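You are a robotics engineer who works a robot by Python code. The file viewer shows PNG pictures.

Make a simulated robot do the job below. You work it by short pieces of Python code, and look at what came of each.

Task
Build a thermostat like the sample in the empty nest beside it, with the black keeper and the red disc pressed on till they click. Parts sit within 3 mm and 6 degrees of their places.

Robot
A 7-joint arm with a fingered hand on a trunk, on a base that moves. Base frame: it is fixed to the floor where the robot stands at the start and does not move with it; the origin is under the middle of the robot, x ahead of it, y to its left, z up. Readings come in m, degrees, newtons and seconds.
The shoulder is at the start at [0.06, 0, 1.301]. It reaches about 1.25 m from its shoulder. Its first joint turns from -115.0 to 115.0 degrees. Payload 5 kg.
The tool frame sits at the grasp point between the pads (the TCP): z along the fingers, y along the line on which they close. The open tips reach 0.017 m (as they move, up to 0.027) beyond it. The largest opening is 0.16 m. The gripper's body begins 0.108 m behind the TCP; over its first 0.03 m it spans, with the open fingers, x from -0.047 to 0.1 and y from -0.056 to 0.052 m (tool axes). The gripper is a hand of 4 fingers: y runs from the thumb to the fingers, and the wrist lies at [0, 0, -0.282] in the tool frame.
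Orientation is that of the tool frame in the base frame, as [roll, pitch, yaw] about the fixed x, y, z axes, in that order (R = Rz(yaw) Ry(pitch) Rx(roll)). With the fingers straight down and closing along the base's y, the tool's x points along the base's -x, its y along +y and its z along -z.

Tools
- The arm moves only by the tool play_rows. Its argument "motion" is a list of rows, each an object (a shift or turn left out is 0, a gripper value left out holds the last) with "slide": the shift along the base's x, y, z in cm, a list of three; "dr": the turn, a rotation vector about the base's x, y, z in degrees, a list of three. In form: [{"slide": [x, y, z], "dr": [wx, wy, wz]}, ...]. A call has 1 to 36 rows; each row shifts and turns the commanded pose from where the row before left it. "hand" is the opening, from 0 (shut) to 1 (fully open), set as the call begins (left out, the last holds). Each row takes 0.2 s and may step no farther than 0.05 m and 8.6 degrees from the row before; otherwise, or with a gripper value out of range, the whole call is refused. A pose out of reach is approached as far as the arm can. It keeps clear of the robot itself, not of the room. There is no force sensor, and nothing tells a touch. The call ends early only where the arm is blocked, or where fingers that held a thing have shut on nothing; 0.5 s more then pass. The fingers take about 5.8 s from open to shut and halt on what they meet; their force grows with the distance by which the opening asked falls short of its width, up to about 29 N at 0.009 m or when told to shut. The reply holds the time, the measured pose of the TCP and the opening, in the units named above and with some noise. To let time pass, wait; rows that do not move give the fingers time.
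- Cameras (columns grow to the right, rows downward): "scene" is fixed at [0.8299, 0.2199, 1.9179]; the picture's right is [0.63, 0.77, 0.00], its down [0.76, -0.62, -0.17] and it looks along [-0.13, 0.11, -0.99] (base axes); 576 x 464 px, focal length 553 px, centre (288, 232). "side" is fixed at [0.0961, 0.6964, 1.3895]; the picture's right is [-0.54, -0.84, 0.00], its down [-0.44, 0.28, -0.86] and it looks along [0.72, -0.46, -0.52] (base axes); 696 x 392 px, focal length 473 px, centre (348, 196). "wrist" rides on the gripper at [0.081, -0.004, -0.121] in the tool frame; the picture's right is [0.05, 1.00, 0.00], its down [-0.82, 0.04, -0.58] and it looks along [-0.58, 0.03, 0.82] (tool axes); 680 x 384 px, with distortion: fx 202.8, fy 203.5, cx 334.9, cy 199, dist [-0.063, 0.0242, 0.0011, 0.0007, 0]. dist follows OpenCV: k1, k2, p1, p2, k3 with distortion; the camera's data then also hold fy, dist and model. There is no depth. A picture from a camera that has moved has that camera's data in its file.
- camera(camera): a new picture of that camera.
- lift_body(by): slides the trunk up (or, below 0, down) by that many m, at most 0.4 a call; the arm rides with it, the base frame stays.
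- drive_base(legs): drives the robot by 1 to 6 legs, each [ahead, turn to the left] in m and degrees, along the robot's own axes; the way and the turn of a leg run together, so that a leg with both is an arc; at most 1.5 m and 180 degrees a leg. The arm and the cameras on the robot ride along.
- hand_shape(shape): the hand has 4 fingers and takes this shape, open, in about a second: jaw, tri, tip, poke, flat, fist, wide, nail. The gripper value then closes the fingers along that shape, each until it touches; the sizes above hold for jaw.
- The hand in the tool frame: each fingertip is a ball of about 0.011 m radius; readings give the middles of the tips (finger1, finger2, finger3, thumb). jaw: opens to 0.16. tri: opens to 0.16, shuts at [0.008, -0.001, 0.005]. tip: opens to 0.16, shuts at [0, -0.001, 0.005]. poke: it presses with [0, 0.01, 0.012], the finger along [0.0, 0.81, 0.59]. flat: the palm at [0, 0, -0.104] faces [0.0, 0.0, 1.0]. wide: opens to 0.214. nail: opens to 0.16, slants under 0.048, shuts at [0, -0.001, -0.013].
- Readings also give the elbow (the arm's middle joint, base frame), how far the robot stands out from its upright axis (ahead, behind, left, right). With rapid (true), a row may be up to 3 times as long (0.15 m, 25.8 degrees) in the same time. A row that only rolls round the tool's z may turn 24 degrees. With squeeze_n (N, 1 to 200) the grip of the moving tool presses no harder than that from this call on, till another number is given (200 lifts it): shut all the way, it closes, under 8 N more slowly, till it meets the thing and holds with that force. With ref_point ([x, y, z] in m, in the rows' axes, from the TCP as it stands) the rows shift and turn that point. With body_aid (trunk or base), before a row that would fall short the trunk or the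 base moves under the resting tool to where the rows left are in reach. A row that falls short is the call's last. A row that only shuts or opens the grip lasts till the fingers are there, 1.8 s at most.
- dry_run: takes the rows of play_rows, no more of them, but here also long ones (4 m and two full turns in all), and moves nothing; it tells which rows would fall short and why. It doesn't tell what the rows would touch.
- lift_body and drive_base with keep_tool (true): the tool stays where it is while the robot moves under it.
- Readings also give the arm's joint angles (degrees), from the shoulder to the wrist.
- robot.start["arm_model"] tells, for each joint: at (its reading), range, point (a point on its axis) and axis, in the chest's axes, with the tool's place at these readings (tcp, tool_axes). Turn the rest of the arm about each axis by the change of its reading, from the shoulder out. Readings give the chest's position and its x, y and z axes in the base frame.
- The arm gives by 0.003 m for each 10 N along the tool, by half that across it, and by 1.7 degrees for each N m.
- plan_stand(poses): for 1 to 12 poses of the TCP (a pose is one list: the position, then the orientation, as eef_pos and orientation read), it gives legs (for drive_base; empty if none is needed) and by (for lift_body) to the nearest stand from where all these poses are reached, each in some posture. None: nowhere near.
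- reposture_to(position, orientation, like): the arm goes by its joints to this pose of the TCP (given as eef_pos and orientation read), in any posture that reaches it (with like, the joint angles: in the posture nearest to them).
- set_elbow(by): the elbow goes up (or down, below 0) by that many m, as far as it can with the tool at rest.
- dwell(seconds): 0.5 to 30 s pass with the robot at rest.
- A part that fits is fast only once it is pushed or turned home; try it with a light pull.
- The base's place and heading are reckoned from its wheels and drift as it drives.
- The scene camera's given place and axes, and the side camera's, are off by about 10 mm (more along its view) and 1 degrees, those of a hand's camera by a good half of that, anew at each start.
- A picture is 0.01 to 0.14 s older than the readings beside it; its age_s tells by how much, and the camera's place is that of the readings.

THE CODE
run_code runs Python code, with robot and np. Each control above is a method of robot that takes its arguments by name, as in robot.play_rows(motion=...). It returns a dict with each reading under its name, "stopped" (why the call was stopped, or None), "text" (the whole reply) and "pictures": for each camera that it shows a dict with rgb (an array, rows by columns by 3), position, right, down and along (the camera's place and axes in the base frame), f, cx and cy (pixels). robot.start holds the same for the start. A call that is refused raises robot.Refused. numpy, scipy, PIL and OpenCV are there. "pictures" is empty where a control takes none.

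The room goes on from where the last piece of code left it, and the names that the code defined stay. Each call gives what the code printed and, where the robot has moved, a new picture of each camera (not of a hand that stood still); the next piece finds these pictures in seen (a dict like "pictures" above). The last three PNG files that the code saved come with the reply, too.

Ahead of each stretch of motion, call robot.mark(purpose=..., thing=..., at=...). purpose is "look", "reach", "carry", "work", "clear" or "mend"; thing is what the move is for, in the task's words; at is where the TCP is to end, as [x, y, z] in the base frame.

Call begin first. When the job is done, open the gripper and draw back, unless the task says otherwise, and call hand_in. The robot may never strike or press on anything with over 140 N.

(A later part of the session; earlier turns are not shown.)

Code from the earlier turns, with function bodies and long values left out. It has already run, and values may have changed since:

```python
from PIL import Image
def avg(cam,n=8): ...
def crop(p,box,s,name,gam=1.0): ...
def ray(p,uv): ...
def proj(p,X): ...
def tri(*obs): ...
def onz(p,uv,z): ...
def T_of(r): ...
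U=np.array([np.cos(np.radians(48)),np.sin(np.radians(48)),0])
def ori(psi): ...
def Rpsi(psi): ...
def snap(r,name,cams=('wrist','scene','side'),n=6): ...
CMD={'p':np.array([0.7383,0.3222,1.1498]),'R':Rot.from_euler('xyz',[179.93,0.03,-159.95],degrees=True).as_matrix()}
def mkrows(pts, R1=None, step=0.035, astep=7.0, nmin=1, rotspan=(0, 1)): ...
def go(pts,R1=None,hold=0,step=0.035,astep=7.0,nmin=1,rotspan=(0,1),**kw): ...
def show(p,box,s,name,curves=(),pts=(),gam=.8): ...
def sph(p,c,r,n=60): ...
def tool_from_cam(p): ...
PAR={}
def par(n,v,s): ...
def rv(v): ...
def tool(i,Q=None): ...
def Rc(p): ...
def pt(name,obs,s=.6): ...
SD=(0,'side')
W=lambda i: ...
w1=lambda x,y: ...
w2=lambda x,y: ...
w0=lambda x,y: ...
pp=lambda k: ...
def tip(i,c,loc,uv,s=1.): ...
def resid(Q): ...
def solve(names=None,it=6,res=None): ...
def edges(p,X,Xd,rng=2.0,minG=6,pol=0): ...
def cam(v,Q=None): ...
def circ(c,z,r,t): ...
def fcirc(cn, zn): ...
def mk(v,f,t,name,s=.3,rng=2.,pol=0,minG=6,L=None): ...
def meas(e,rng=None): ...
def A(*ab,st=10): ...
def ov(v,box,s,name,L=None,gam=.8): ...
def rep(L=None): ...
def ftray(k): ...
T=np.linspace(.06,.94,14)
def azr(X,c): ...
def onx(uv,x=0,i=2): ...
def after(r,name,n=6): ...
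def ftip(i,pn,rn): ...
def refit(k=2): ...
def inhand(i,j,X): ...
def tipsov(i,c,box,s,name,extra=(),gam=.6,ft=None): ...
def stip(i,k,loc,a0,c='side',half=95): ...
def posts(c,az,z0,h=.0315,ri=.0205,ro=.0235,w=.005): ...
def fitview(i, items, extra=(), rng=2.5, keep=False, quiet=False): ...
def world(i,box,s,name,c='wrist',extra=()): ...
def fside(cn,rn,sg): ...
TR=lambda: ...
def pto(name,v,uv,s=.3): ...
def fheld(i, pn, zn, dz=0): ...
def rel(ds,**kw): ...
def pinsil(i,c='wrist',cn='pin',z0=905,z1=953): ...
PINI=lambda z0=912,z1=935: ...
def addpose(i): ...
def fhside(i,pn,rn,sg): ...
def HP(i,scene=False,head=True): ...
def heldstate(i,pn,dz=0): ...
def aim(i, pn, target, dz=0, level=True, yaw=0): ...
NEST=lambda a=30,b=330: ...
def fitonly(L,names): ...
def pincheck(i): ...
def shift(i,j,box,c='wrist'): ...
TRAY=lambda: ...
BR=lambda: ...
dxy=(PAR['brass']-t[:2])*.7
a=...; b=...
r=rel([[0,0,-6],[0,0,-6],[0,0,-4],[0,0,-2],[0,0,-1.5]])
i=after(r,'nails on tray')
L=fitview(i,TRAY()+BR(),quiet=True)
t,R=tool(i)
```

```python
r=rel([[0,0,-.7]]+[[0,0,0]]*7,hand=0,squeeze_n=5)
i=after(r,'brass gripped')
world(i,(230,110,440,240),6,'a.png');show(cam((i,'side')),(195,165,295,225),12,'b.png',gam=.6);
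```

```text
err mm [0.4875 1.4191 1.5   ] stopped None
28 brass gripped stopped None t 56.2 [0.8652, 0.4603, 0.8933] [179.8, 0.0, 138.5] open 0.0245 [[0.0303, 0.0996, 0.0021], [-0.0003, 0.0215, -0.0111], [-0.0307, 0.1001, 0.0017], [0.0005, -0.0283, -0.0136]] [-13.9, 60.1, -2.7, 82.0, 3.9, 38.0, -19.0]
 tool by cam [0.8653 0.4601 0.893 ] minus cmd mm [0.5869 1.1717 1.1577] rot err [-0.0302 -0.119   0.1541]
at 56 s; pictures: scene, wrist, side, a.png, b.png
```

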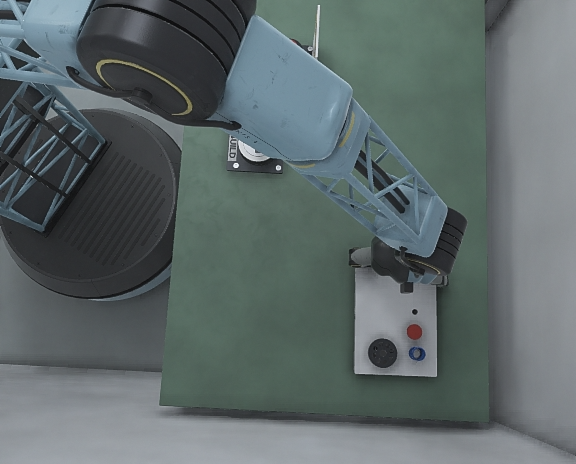

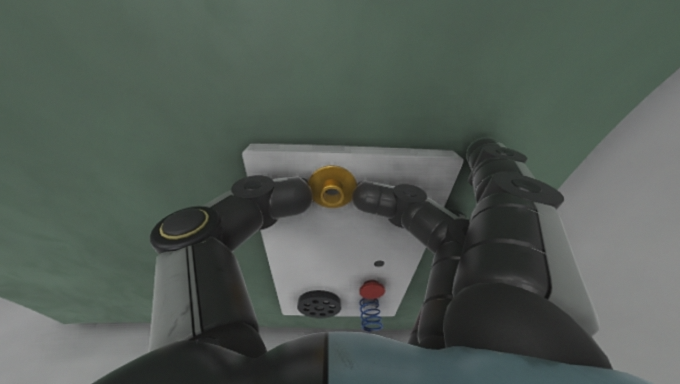

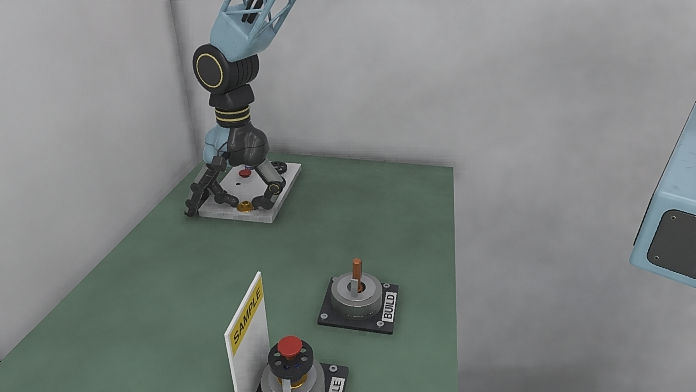

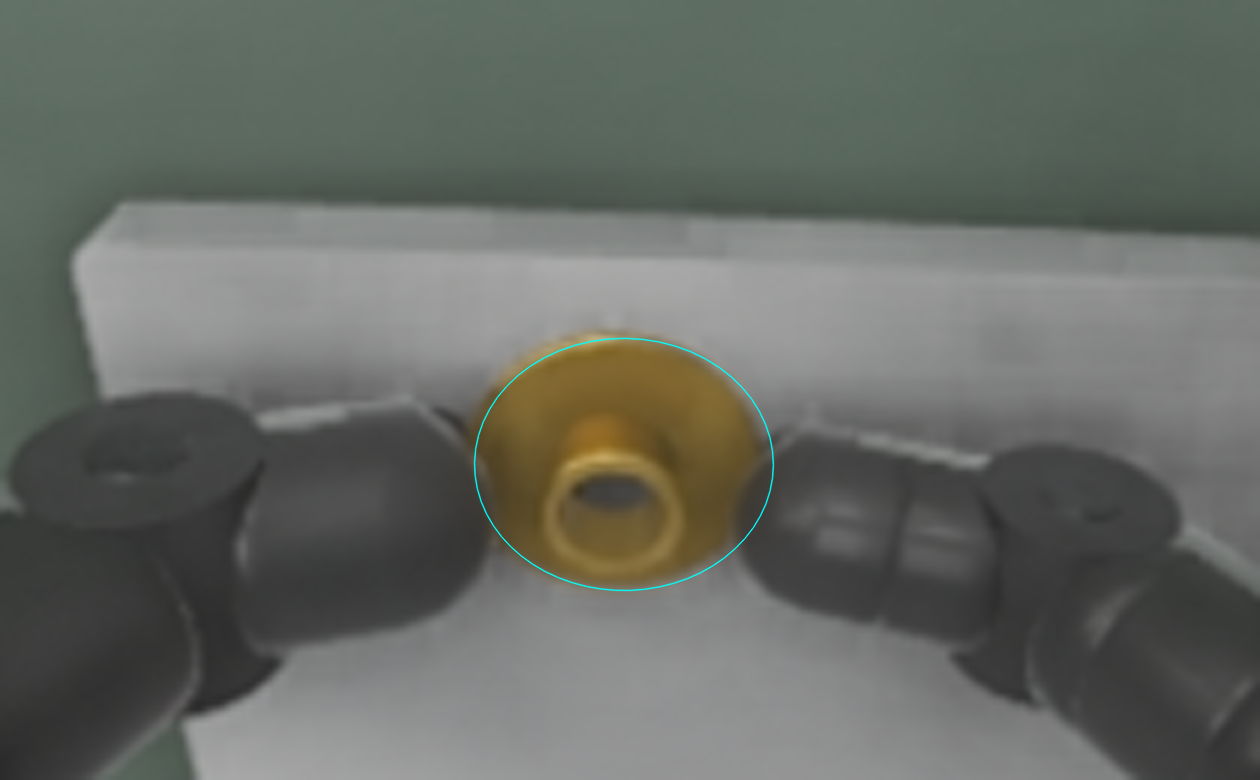

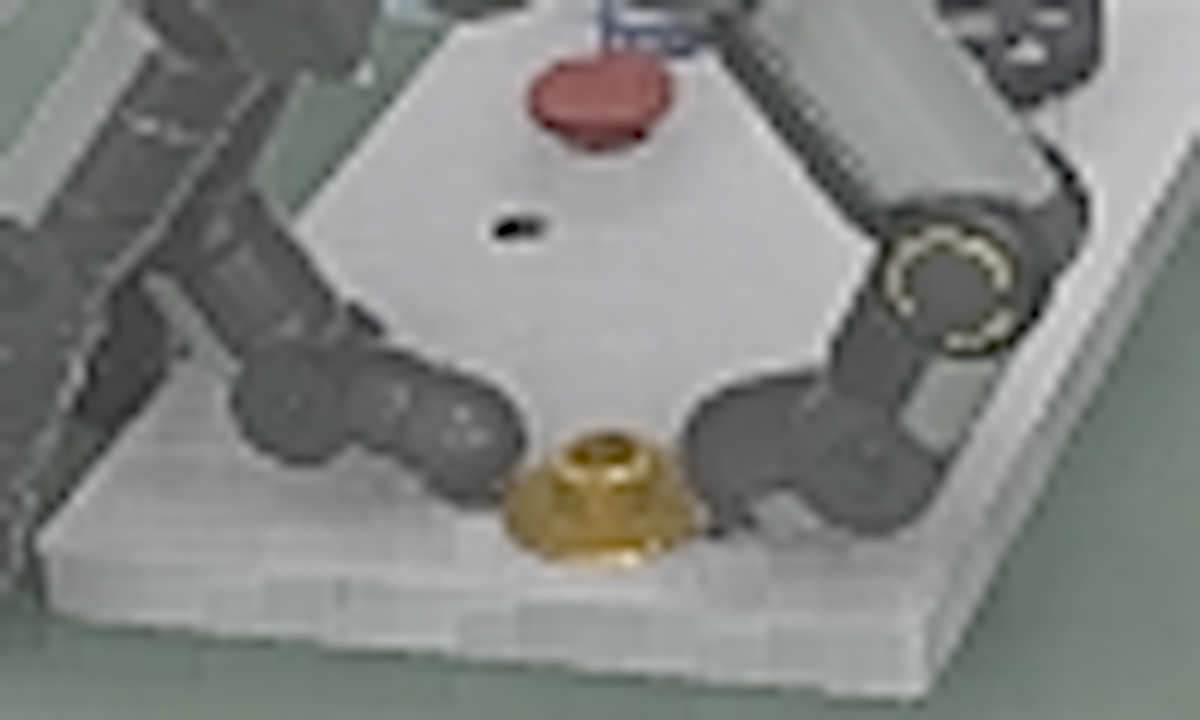

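```python
robot.mark(purpose='carry',thing='brass valve',at=[0.5325,0.41,0.918])
r=rel([[0,0,2],[0,0,3],[0,0,5],[0,0,7],[0,0,5]])
i=after(r,'brass lifted')
a=show(cam(W(28)),(280,140,390,230),6,'a.png');b=show(cam(W(i)),(280,140,390,230),6,'a.png');Image.fromarray(np.hstack([a,b])).save('a.png')
show(cam((i,'side')),(195,160,295,220),12,'b.png',gam=.6);
```

```text
err mm [-0.3125  1.4191  1.9   ] stopped None
29 brass lifted stopped None t 57.6 [0.8644, 0.4603, 0.9157] [179.7, 0.0, 138.5] open 0.0245 [[0.0303, 0.0996, 0.0021], [-0.0003, 0.0215, -0.0111], [-0.0307, 0.1001, 0.0017], [0.0005, -0.0283, -0.0136]] [-13.9, 58.1, -2.8, 82.8, 3.8, 39.0, -19.0]
 tool by cam [0.8637 0.4586 0.9149] minus cmd mm [-0.9857 -0.2643  1.0977] rot err [ 0.0241 -0.199   0.1082]
at 58 s; pictures: scene, wrist, side, a.png, b.png
```

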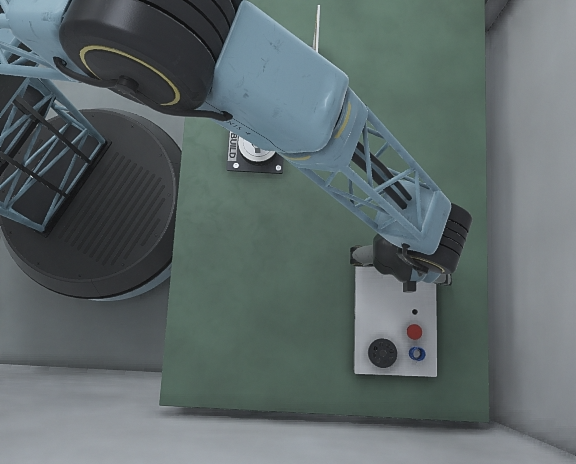

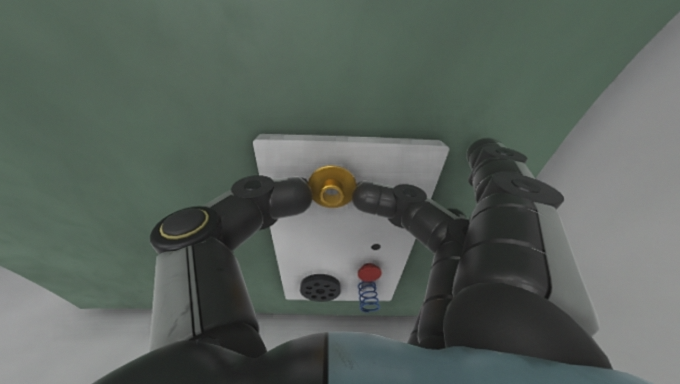

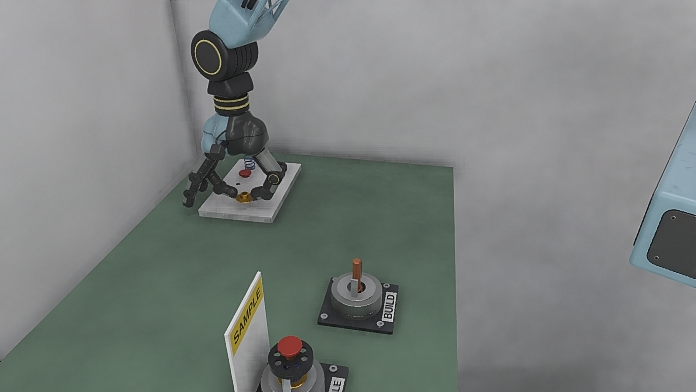

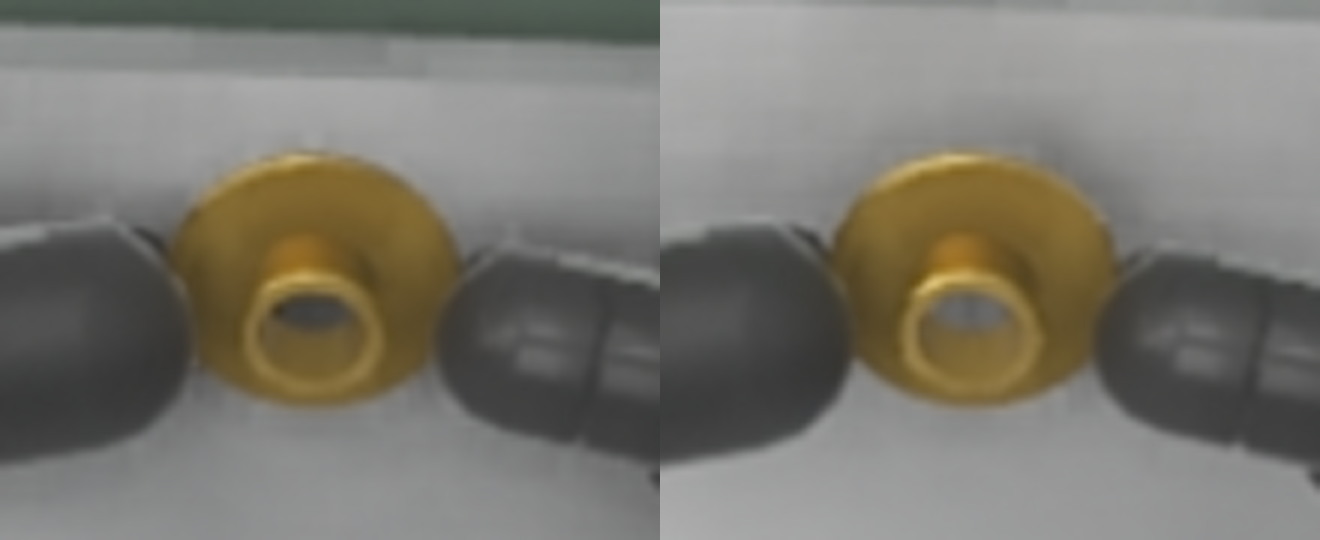

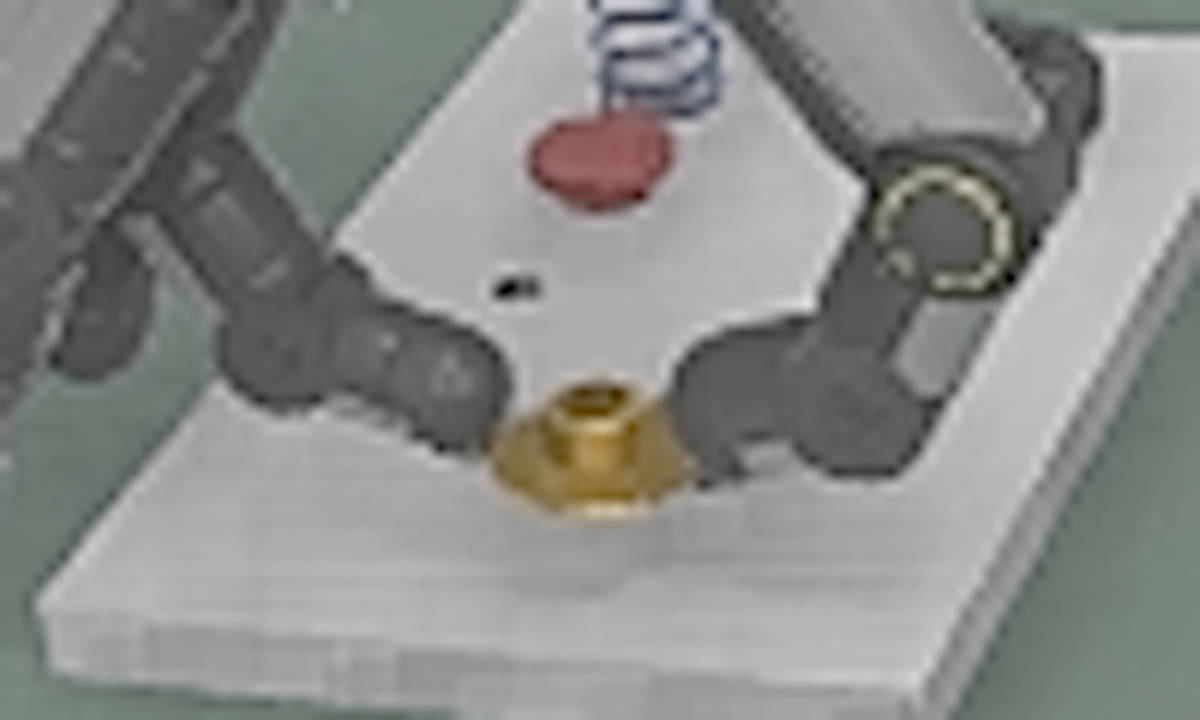

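```python
tgt=np.r_[PAR['bp'],.984]+U*.0022-[.001,-.0008,0]
r=go([CMD['p']+[-.03,-.003,.06],tgt+[.06,.006,.012],tgt],step=.03)
i=after(r,'brass over pin')
par('hb',[0,-.0022,.0003,0,0],[.002,.002,.001,5,5])
HB_=PAR['hub_i'][0]-PAR['tray'][2];DB_=PAR['brass_t'][0]-PAR['tray'][2]
par('hub_w',[.006],.0003);par('br_w',[.0178],.0003);par('br_s',[.0178],.0005);par('hub_s',[.0058],.0005)
def HB(i,side=True):
    o=[(fheld(i,'hb','br_w'),A(120,240),'hb_b'),(fheld(i,'hb','br_w',-DB_),A(-55,-25,25,55),'hb_t'),(fheld(i,'hb','hub_w',-HB_),A(-180,165,st=15),'hb_i')]
    if side: o+=[(fheld(i,'hb','br_s'),A(105,255),'hb_b',(i,'side')),(fheld(i,'hb','hub_s',-HB_),A(-180,150,st=30),'hb_i',(i,'side'))]
    return o
# reference: the same features on the valve while it lay flat on the tray
L=[]
for it in HB(27,False): mk(W(27),*it,L=L,s=.4,rng=3.5)
fitonly(L,['hb','hub_w','br_w']);t,R=tool(27);print('true',R.T@(np.r_[PAR['brass'],PAR['tray'][2]]-t))
PAR['hb'][:]=[0,-.0025,.0003,0,0]
L=fitview(i,NEST(75,290)+HB(i),['hb','br_s','hub_s'],rng=3)
c,ax=heldstate(i,'hb');print('minus pin',(c[:2]-PAR['bp'])*1000)
ov(W(i),(270,85,410,225),7,'a.png',L);ov((i,'side'),(310,205,410,325),9,'b.png',L);
```

```text
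rows 16 err mm [-1.1069  0.2782  0.8   ] stopped None
30 brass over pin stopped None t 61.2 [0.532, 0.4124, 0.9848] [-179.9, -0.4, 138.5] open 0.0245 [[0.0303, 0.0996, 0.0021], [-0.0003, 0.0215, -0.0111], [-0.0307, 0.1001, 0.0017], [0.0005, -0.0283, -0.0136]] [-30.7, 33.2, -2.7, 129.8, 6.1, 17.3, -5.8]
 tool by cam [0.532  0.4124 0.9851] minus cmd mm [-1.1289  0.2764  1.1406] rot err [0.15   0.1156 0.1234]
(27, 'wrist') hb_b 10 / 13 med -0.02 rms 0.17
(27, 'wrist') hb_t 8 / 8 med -0.03 rms 0.05
(27, 'wrist') hb_i 24 / 24 med 0.01 rms 0.25
hb [ 0.      0.0002  0.0003  0.096  -0.7411] [0.0005 0.0001 0.0008 0.5687 0.605 ]
hub_w [0.0061] [0.0001]
br_w [0.0177] [0.0002]
true [0.     0.0002 0.0006]
(30, 'wrist') nest_o 20 / 22 med 0.04 rms 0.29
(30, 'wrist') hb_b 13 / 13 med -0.15 rms 0.21
(30, 'wrist') hb_t 8 / 8 med -0.04 rms 0.39
(30, 'wrist') hb_i 21 / 24 med -0.00 rms 0.11
(30, 'side') hb_b 14 / 16 med -0.12 rms 0.43
(30, 'side') hb_i 12 / 12 med 0.00 rms 0.14
w [ 0.0015 -0.0006  0.0004 -0.0553  0.0377  0.0005] tool [0.5335 0.4118 0.9855] minus cmd [ 0.3601 -0.287   1.529 ]
hb [-0.0003 -0.0023  0.0005 -0.8311 -0.0825] [0.0003 0.0001 0.0004 0.5906 0.5552]
br_s [0.017] [0.0002]
hub_s [0.006] [0.0002]
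held [0.5322 0.4099 0.985 ] minus bh mm [-0.3784 -0.6659] axis down [ 0.008   0.0116 -0.9999] tilt 0.8060921179267563 tool-cmd [ 0.3601 -0.287   1.529 ]
minus pin [-0.4759  0.1774]
at 61 s; pictures: scene, wrist, side, a.png, b.png
```

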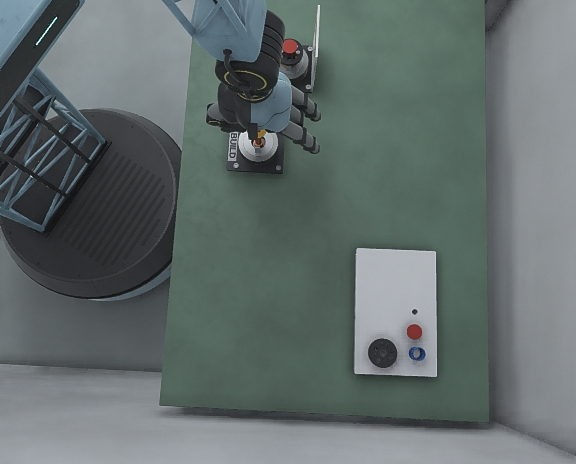

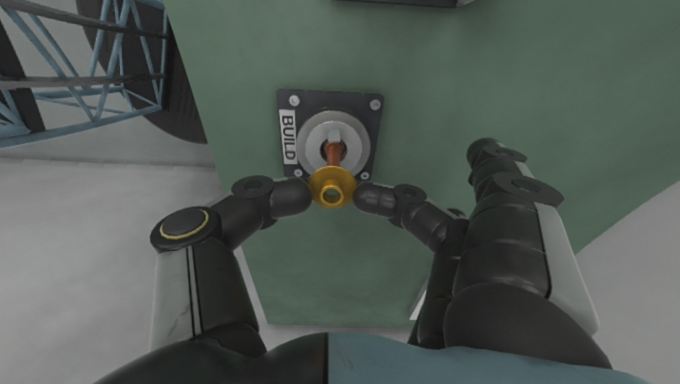

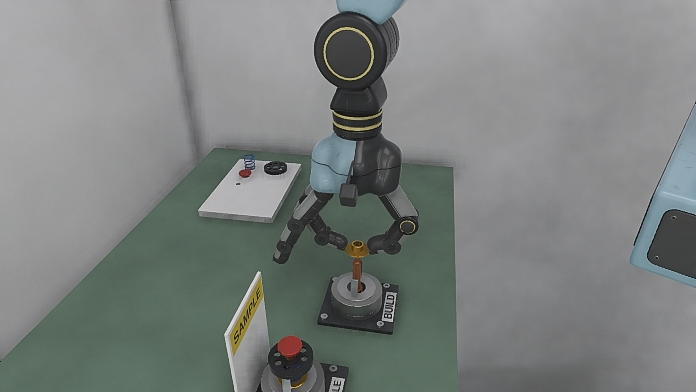

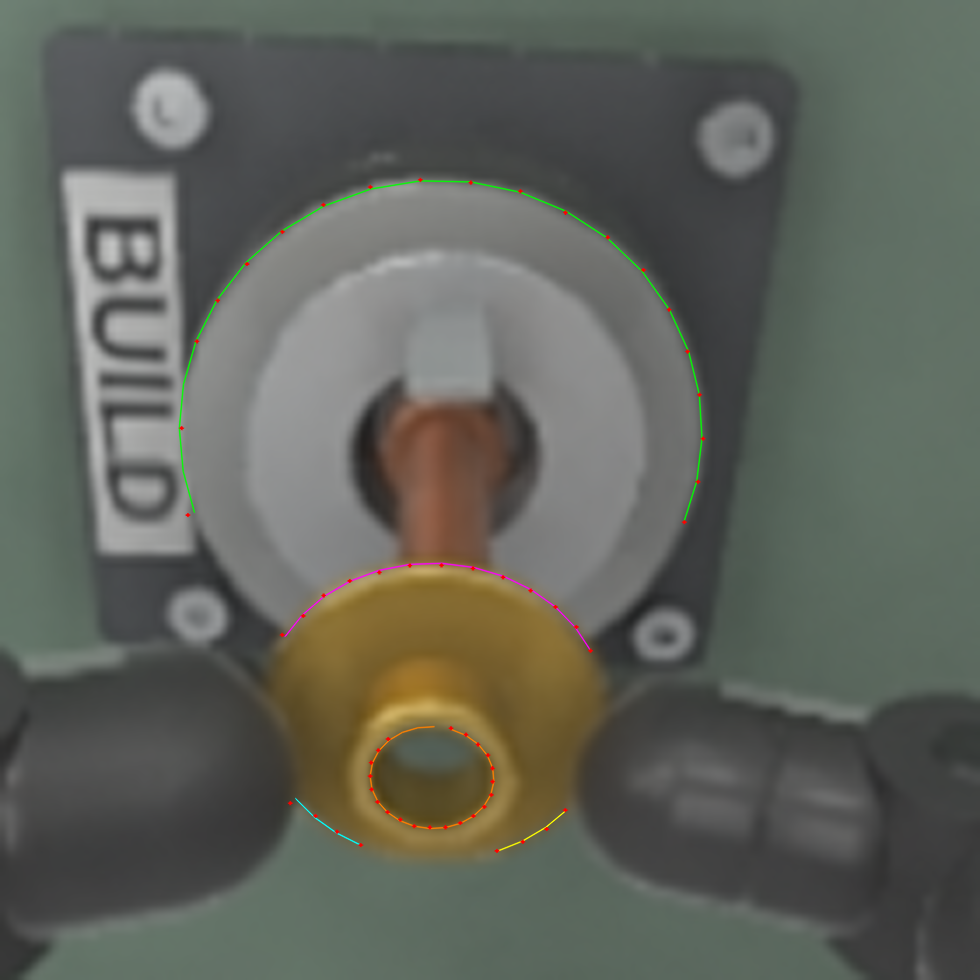

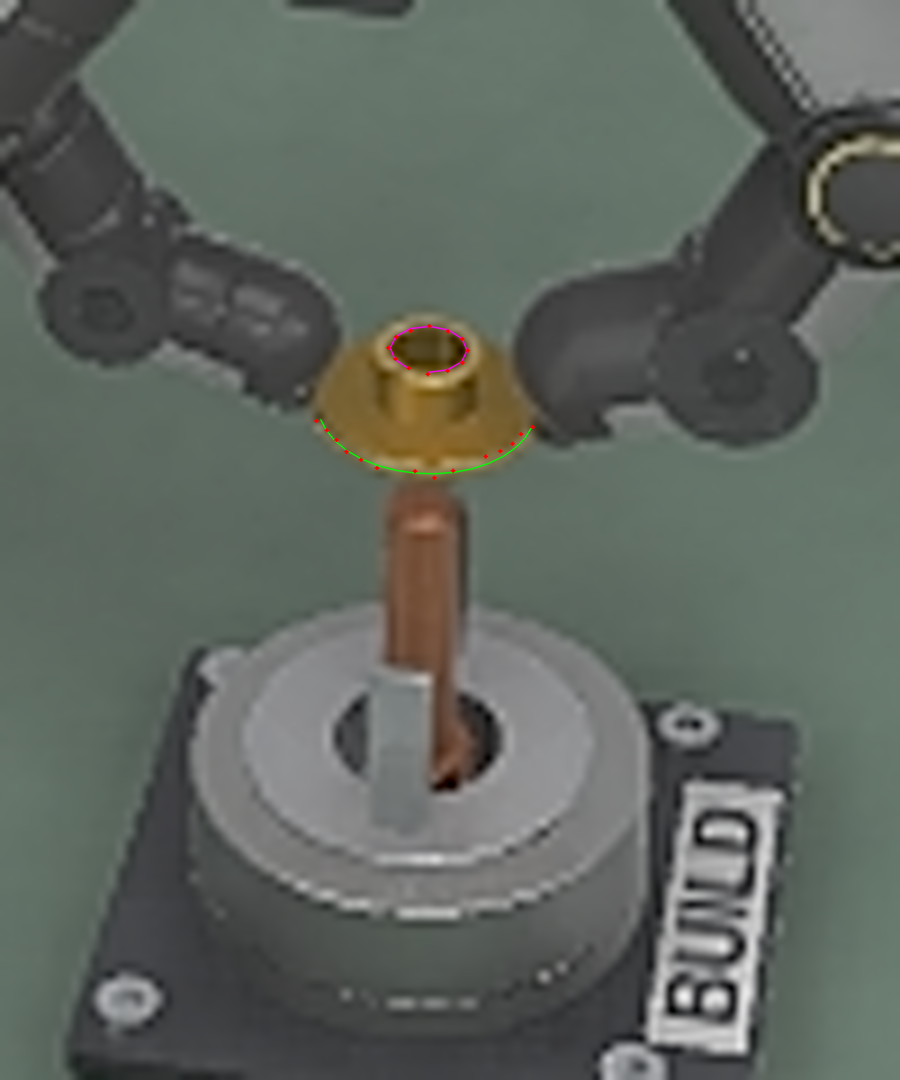

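```python
L=[];par('bp',PAR['bp'],1);par('bp_t',[.9661,.0055],[.0004,.0002])
fitview(23,NEST(0,350)+[(fcirc('bh','bh_i'),A(-145,-45,45,145),'bh_i')],rng=3,quiet=True)
for j in (23,24): mk(W(j),fcirc('bp','bp_t'),A(-100,100,st=16),'bp_t',L=L,s=.4)
mk((25,'side'),fcirc('bp','bp_t'),A(-80,80,st=20),'bp_t',L=L,s=.4);mk((25,'scene'),fcirc('bp','bp_t'),A(-90,90,st=22),'bp_t',L=L,s=.4)
for s in (1,-1): mk((25,'side'),fside('bp','prs',s),np.linspace(945,963,7),'bp_s',L=L,s=.6)
fitonly(L,['bp','bp_t','prs'])
ims=[ov(W(24),(285,105,325,145),14,'c.png',L),ov((25,'side'),(337,250,377,290),14,'c.png',L),ov((25,'scene'),(238,122,278,162),14,'c.png',L)];Image.fromarray(np.hstack(ims)).save('c.png')
p1,R1=aim(30,'hb',np.r_[PAR['bp'],.9695]);p1[:2]+=np.array([-.0003,.0002])
r=go([p1],R1,step=.008)
i=after(r,'brass just over pin')
L=fitview(i,NEST(80,285)+HB(i),[],rng=3)
c,ax=heldstate(i,'hb');print('minus pin',(c[:2]-PAR['bp'])*1000)
ov(W(i),(270,85,410,225),7,'a.png',L);ov((i,'side'),(310,215,410,325),9,'b.png',L);
```

```text
w [ 0.0015 -0.0005  0.0015 -0.0028  0.0037  0.0021] tool [0.5714 0.4153 1.0127] minus cmd [38.274   3.1395 28.6556]
(23, 'wrist') bp_t 13 / 13 med -0.11 rms 0.33
(24, 'wrist') bp_t 13 / 13 med 0.11 rms 0.20
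(25, 'side') bp_t 9 / 9 med -0.04 rms 0.29
(25, 'scene') bp_t 2 / 9 med -1.17 rms 1.17
(25, 'side') bp_s 7 / 7 med 0.56 rms 0.66
(25, 'side') bp_s 7 / 7 med 0.74 rms 0.74
bp [0.5327 0.4101] [0.0001 0.0002]
bp_t [0.9655 0.0056] [0.0003 0.0001]
prs [0.0065] [0.0003]
rows 3 err mm [-0.2601  0.8419  1.6788] stopped None
31 brass just over pin stopped None t 62.1 [0.5331, 0.4134, 0.9701] [-179.2, 0.2, 138.5] open 0.0245 [[0.0303, 0.0996, 0.0021], [-0.0003, 0.0215, -0.0111], [-0.0307, 0.1001, 0.0017], [0.0005, -0.0283, -0.0136]] [-31.4, 35.3, -3.2, 129.1, 5.9, 16.5, -5.3]
 tool by cam [0.5328 0.4125 0.9687] minus cmd mm [-0.5911 -0.0816  0.2361] rot err [-0.0898 -0.1633  0.1962]
(31, 'wrist') nest_o 21 / 21 med 0.06 rms 0.27
(31, 'wrist') hb_b 12 / 13 med -0.05 rms 0.38
(31, 'wrist') hb_t 8 / 8 med 0.07 rms 0.34
(31, 'wrist') hb_i 23 / 24 med 0.03 rms 0.18
(31, 'side') hb_b 16 / 16 med 0.06 rms 0.21
(31, 'side') hb_i 12 / 12 med -0.05 rms 0.16
w [ 0.0022 -0.0007  0.0005  0.0338 -0.0204  0.    ] tool [0.5349 0.4118 0.9692] minus cmd [ 1.5674 -0.7947  0.7621]
held [0.5336 0.4098 0.9687] minus bh mm [ 1.0836 -0.7455] axis down [ 0.0059 -0.0026 -1.    ] tilt 0.3710119992262063 tool-cmd [ 1.5674 -0.7947  0.7621]
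minus pin [ 0.9125 -0.3106]
at 62 s; pictures: scene, wrist, side, c.png, a.png, b.png
```

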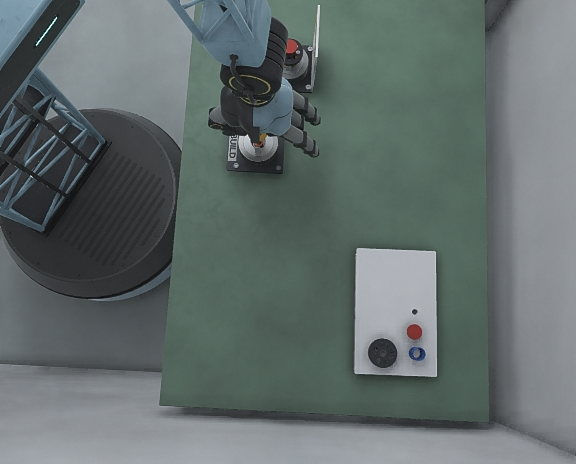

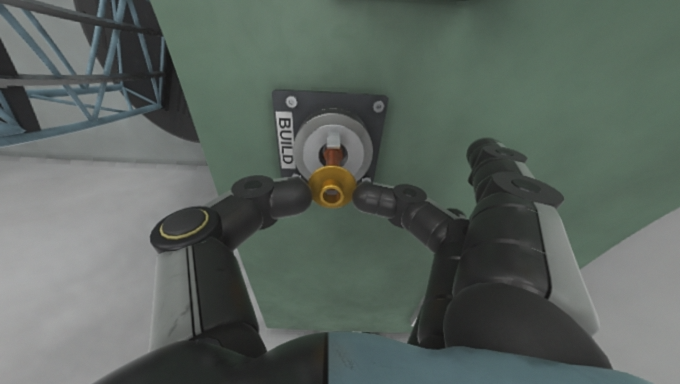

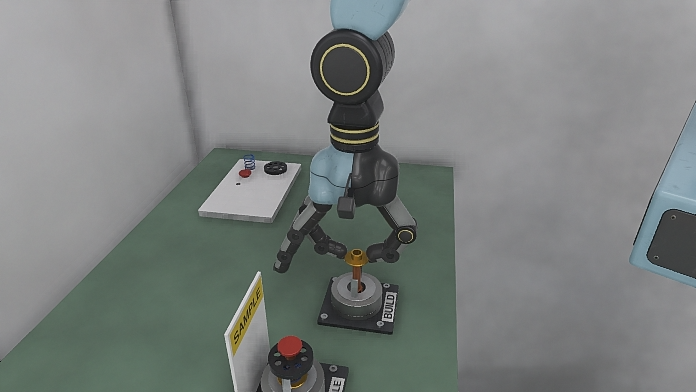

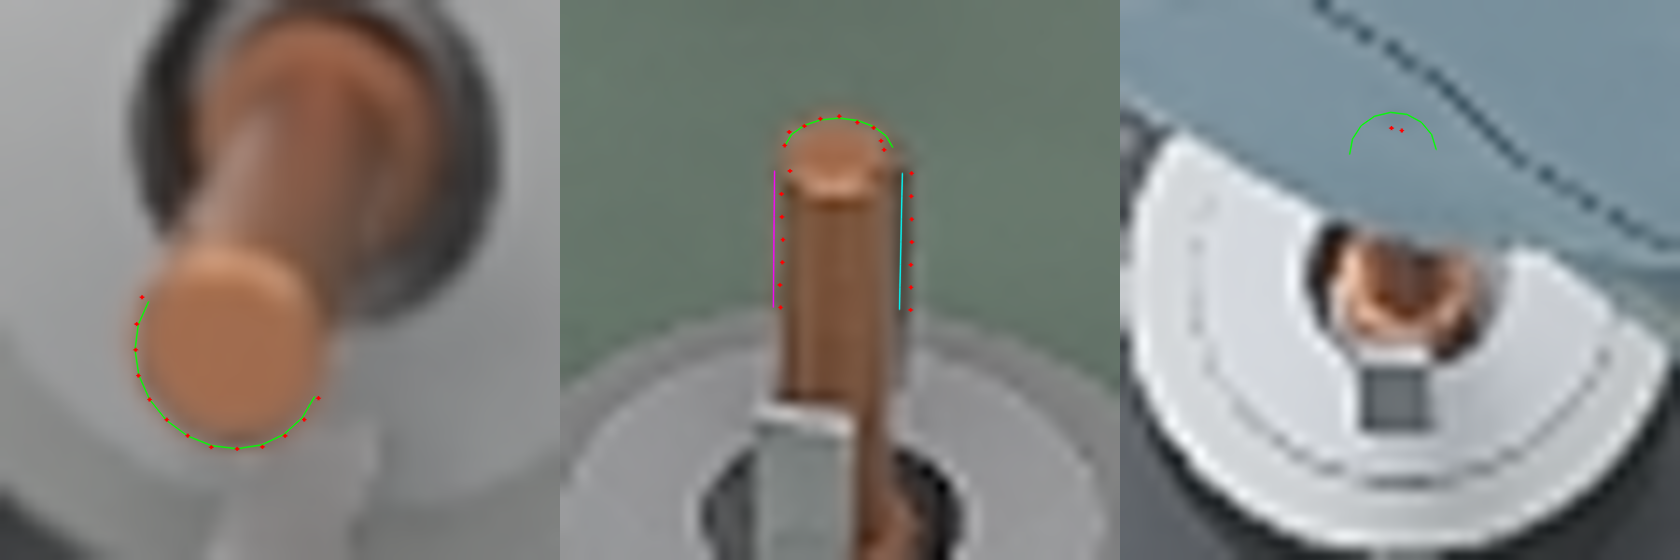

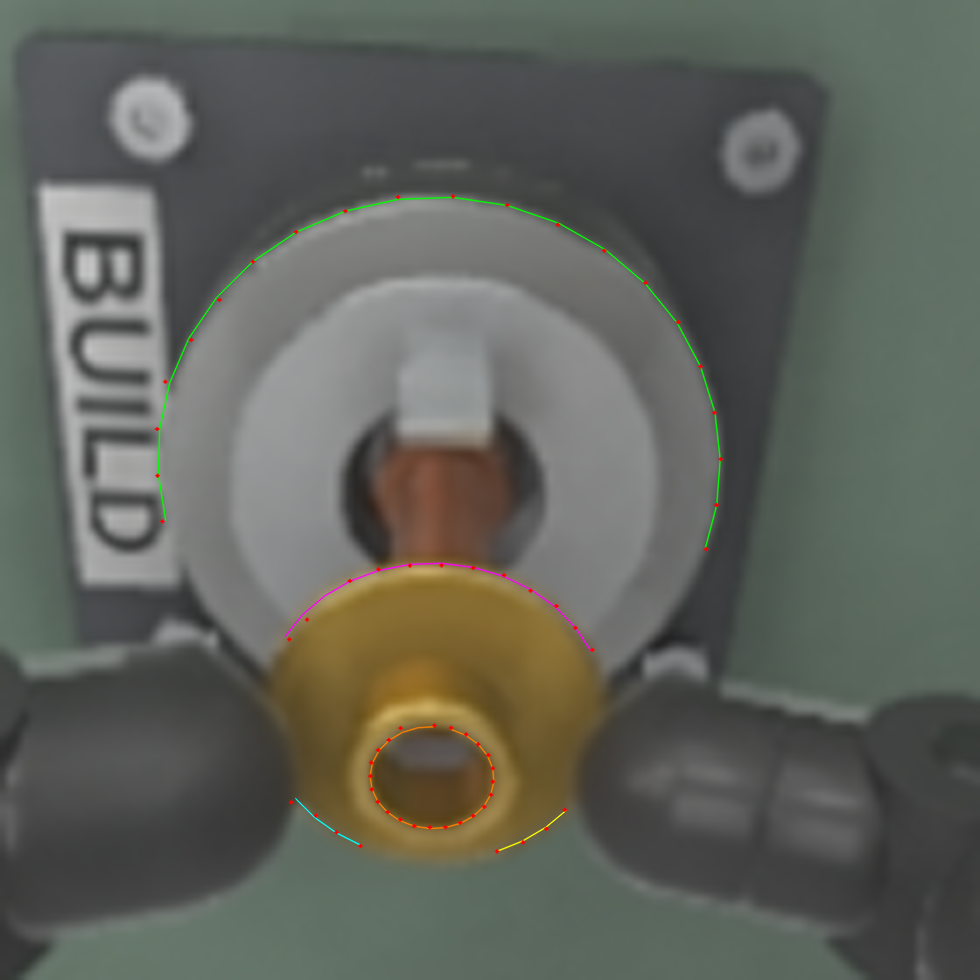

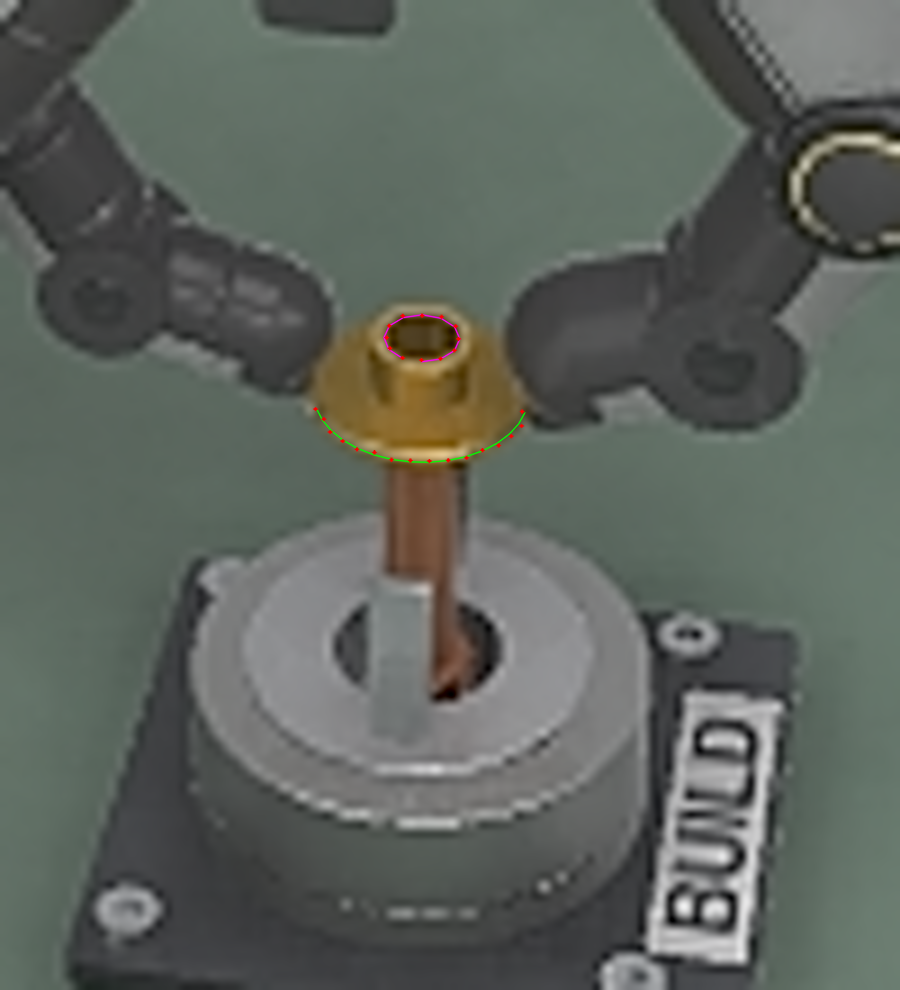

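```python
def brcheck(i,a=85):
    L=fitview(i,NEST(a,365-a)+HB(i),[],rng=3,quiet=True)
    c,ax=heldstate(i,'hb');print('minus pin',(c[:2]-PAR['bp'])*1000);s=shift(31,i,(318,176,346,206));print('in-hand shift',s)
    ov(W(i),(270,95,410,225),7,'a.png',L);ov((i,'side'),(310,215,410,325),9,'b.png',L);return c,s
r=rel([[-.7,.25,-1.5]])
i=after(r,'brass trim');c,s=brcheck(i)
if np.linalg.norm(c[:2]-PAR['bp'])<.0005:
    r=rel([[0,0,-1.5],[0,0,-1.3],[0,0,-1.2]])
    i=after(r,'brass entering');c,s=brcheck(i)
```

```text
err mm [-0.6601 -1.1081  1.3788] stopped None
32 brass trim stopped None t 62.7 [0.532, 0.4117, 0.9683] [-179.4, 0.2, 138.6] open 0.0245 [[0.0303, 0.0996, 0.0021], [-0.0003, 0.0215, -0.0111], [-0.0307, 0.1001, 0.0017], [0.0005, -0.0283, -0.0136]] [-31.4, 35.4, -3.2, 129.0, 5.9, 16.4, -5.3]
 tool by cam [0.5327 0.4119 0.9685] minus cmd mm [ 0.0316 -0.9161  1.593 ] rot err [-0.0805 -0.2235  0.1923]
w [ 0.0017  0.0005 -0.0002 -0.0302  0.0097  0.0007] tool [0.5344 0.4124 0.9683] minus cmd [ 1.7172 -0.4285  1.3956]
held [0.5331 0.4104 0.9679] minus bh mm [ 0.5336 -0.1296] axis down [ 0.0064 -0.0036 -1.    ] tilt 0.4223656711208209 tool-cmd [ 1.7172 -0.4285  1.3956]
minus pin [0.3625 0.3053]
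in-hand shift (array([ 0.017 , -0.0428]), 0.985)
err mm [ 1.8399 -1.6081  0.1788] stopped None
33 brass entering stopped None t 63.7 [0.5345, 0.4112, 0.9631] [-179.4, 0.2, 138.6] open 0.0245 [[0.0303, 0.0996, 0.0021], [-0.0003, 0.0215, -0.0111], [-0.0307, 0.1001, 0.0017], [0.0005, -0.0283, -0.0136]] [-31.2, 36.1, -3.0, 128.9, 5.9, 15.9, -5.4]
 tool by cam [0.5334 0.4131 0.9611] minus cmd mm [ 0.7306  0.2757 -1.8594] rot err [-0.0605 -0.1001  0.1463]
w [ 0.0018 -0.0008  0.0019  0.0165 -0.0091  0.0003] tool [0.5352 0.4123 0.9629] minus cmd [ 2.5195 -0.5571  0.0055]
held [0.5339 0.4103 0.9625] minus bh mm [ 1.3335 -0.2566] axis down [ 0.0046 -0.0024 -1.    ] tilt 0.29871972982357087 tool-cmd [ 2.5195 -0.5571  0.0055]
minus pin [1.1624 0.1783]
in-hand shift (array([-0.0618, -0.0028]), 0.975)
at 64 s; pictures: scene, wrist, side, a.png, b.png
```

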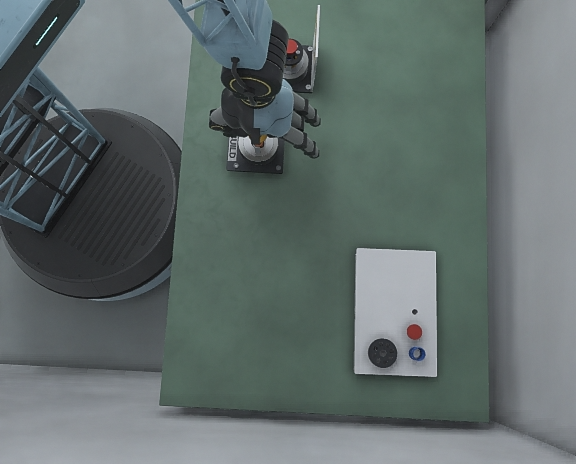

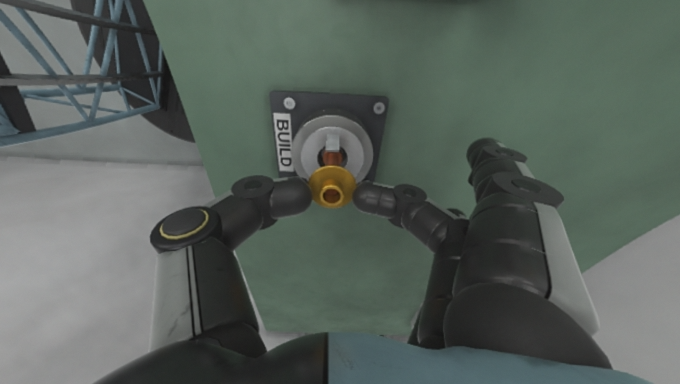

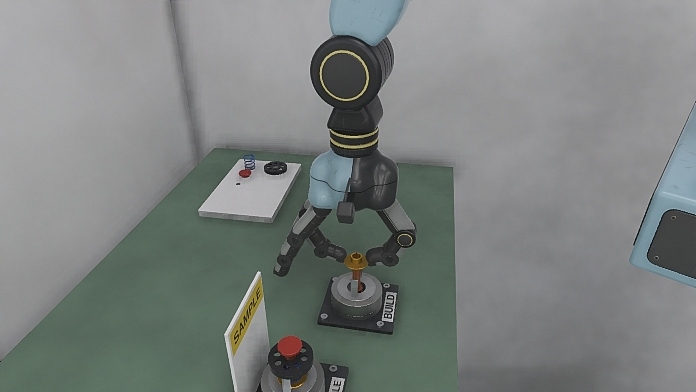

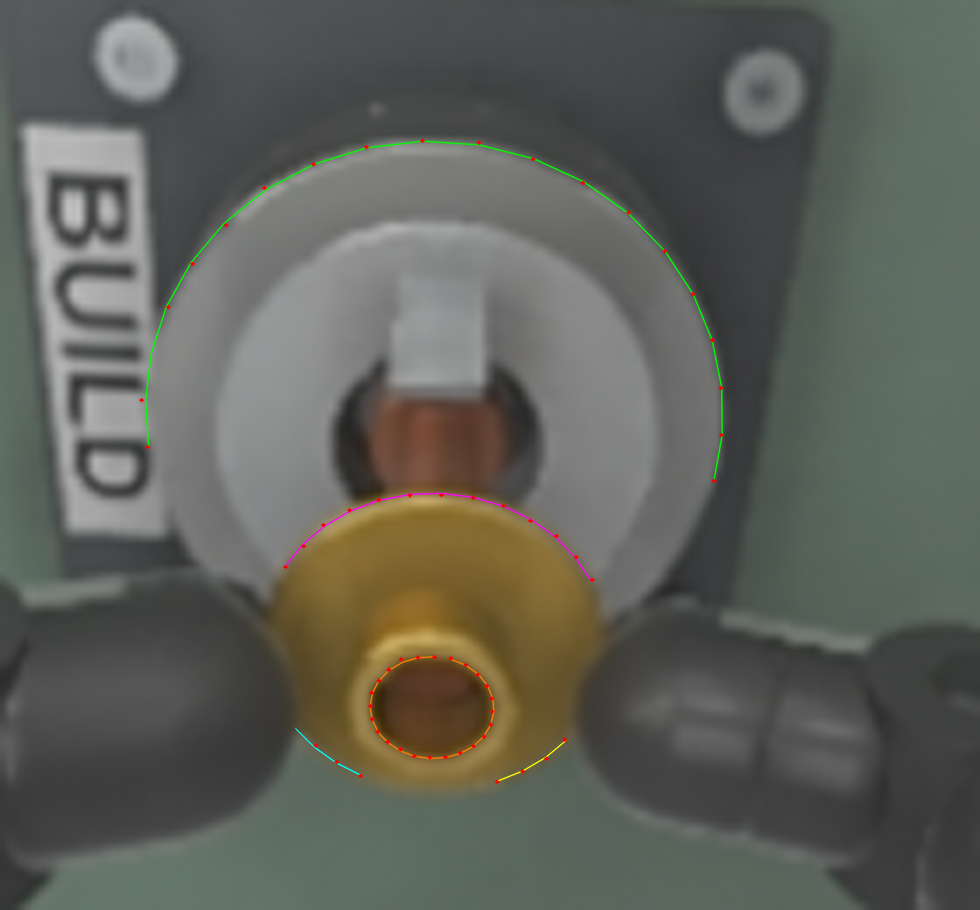

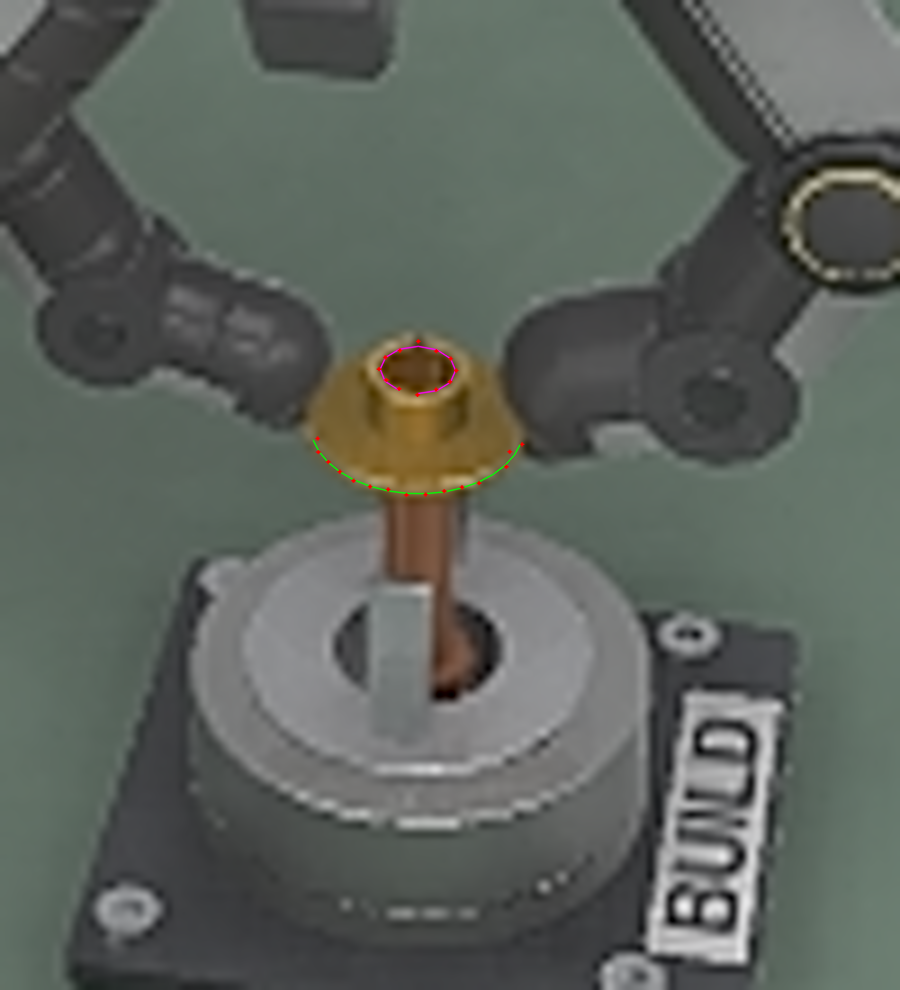

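```python
r=rel([[-.6,.1,-3],[-.3,.1,-5],[0,0,-6],[0,0,-7],[0,0,-7],[0,0,-5]])
i=after(r,'brass sliding');c,s=brcheck(i,105)
```

```text
err mm [0.3399 0.8919 1.6788] stopped None
34 brass sliding stopped None t 65.4 [0.5321, 0.4139, 0.9316] [-179.4, 0.2, 138.6] open 0.0245 [[0.0303, 0.0996, 0.0021], [-0.0003, 0.0215, -0.0111], [-0.0307, 0.1001, 0.0017], [0.0005, -0.0283, -0.0136]] [-30.8, 40.0, -2.3, 128.4, 6.1, 12.4, -5.4]
 tool by cam [0.5312 0.4146 0.9303] minus cmd mm [-0.5616  1.5527  0.4232] rot err [-0.0138 -0.2153  0.2188]
w [ 0.0025 -0.002  -0.0003  0.0034 -0.0113  0.0012] tool [0.5337 0.4126 0.93  ] minus cmd [ 1.8947 -0.4131  0.1225]
held [0.5323 0.4106 0.9296] minus bh mm [-0.188   0.0859] axis down [ 0.0067 -0.0018 -1.    ] tilt 0.39593255978565456 tool-cmd [ 1.8947 -0.4131  0.1225]
minus pin [-0.359   0.5208]
in-hand shift (array([ 0.4278, -0.2671]), 0.452)
at 65 s; pictures: scene, wrist, side, a.png, b.png
```

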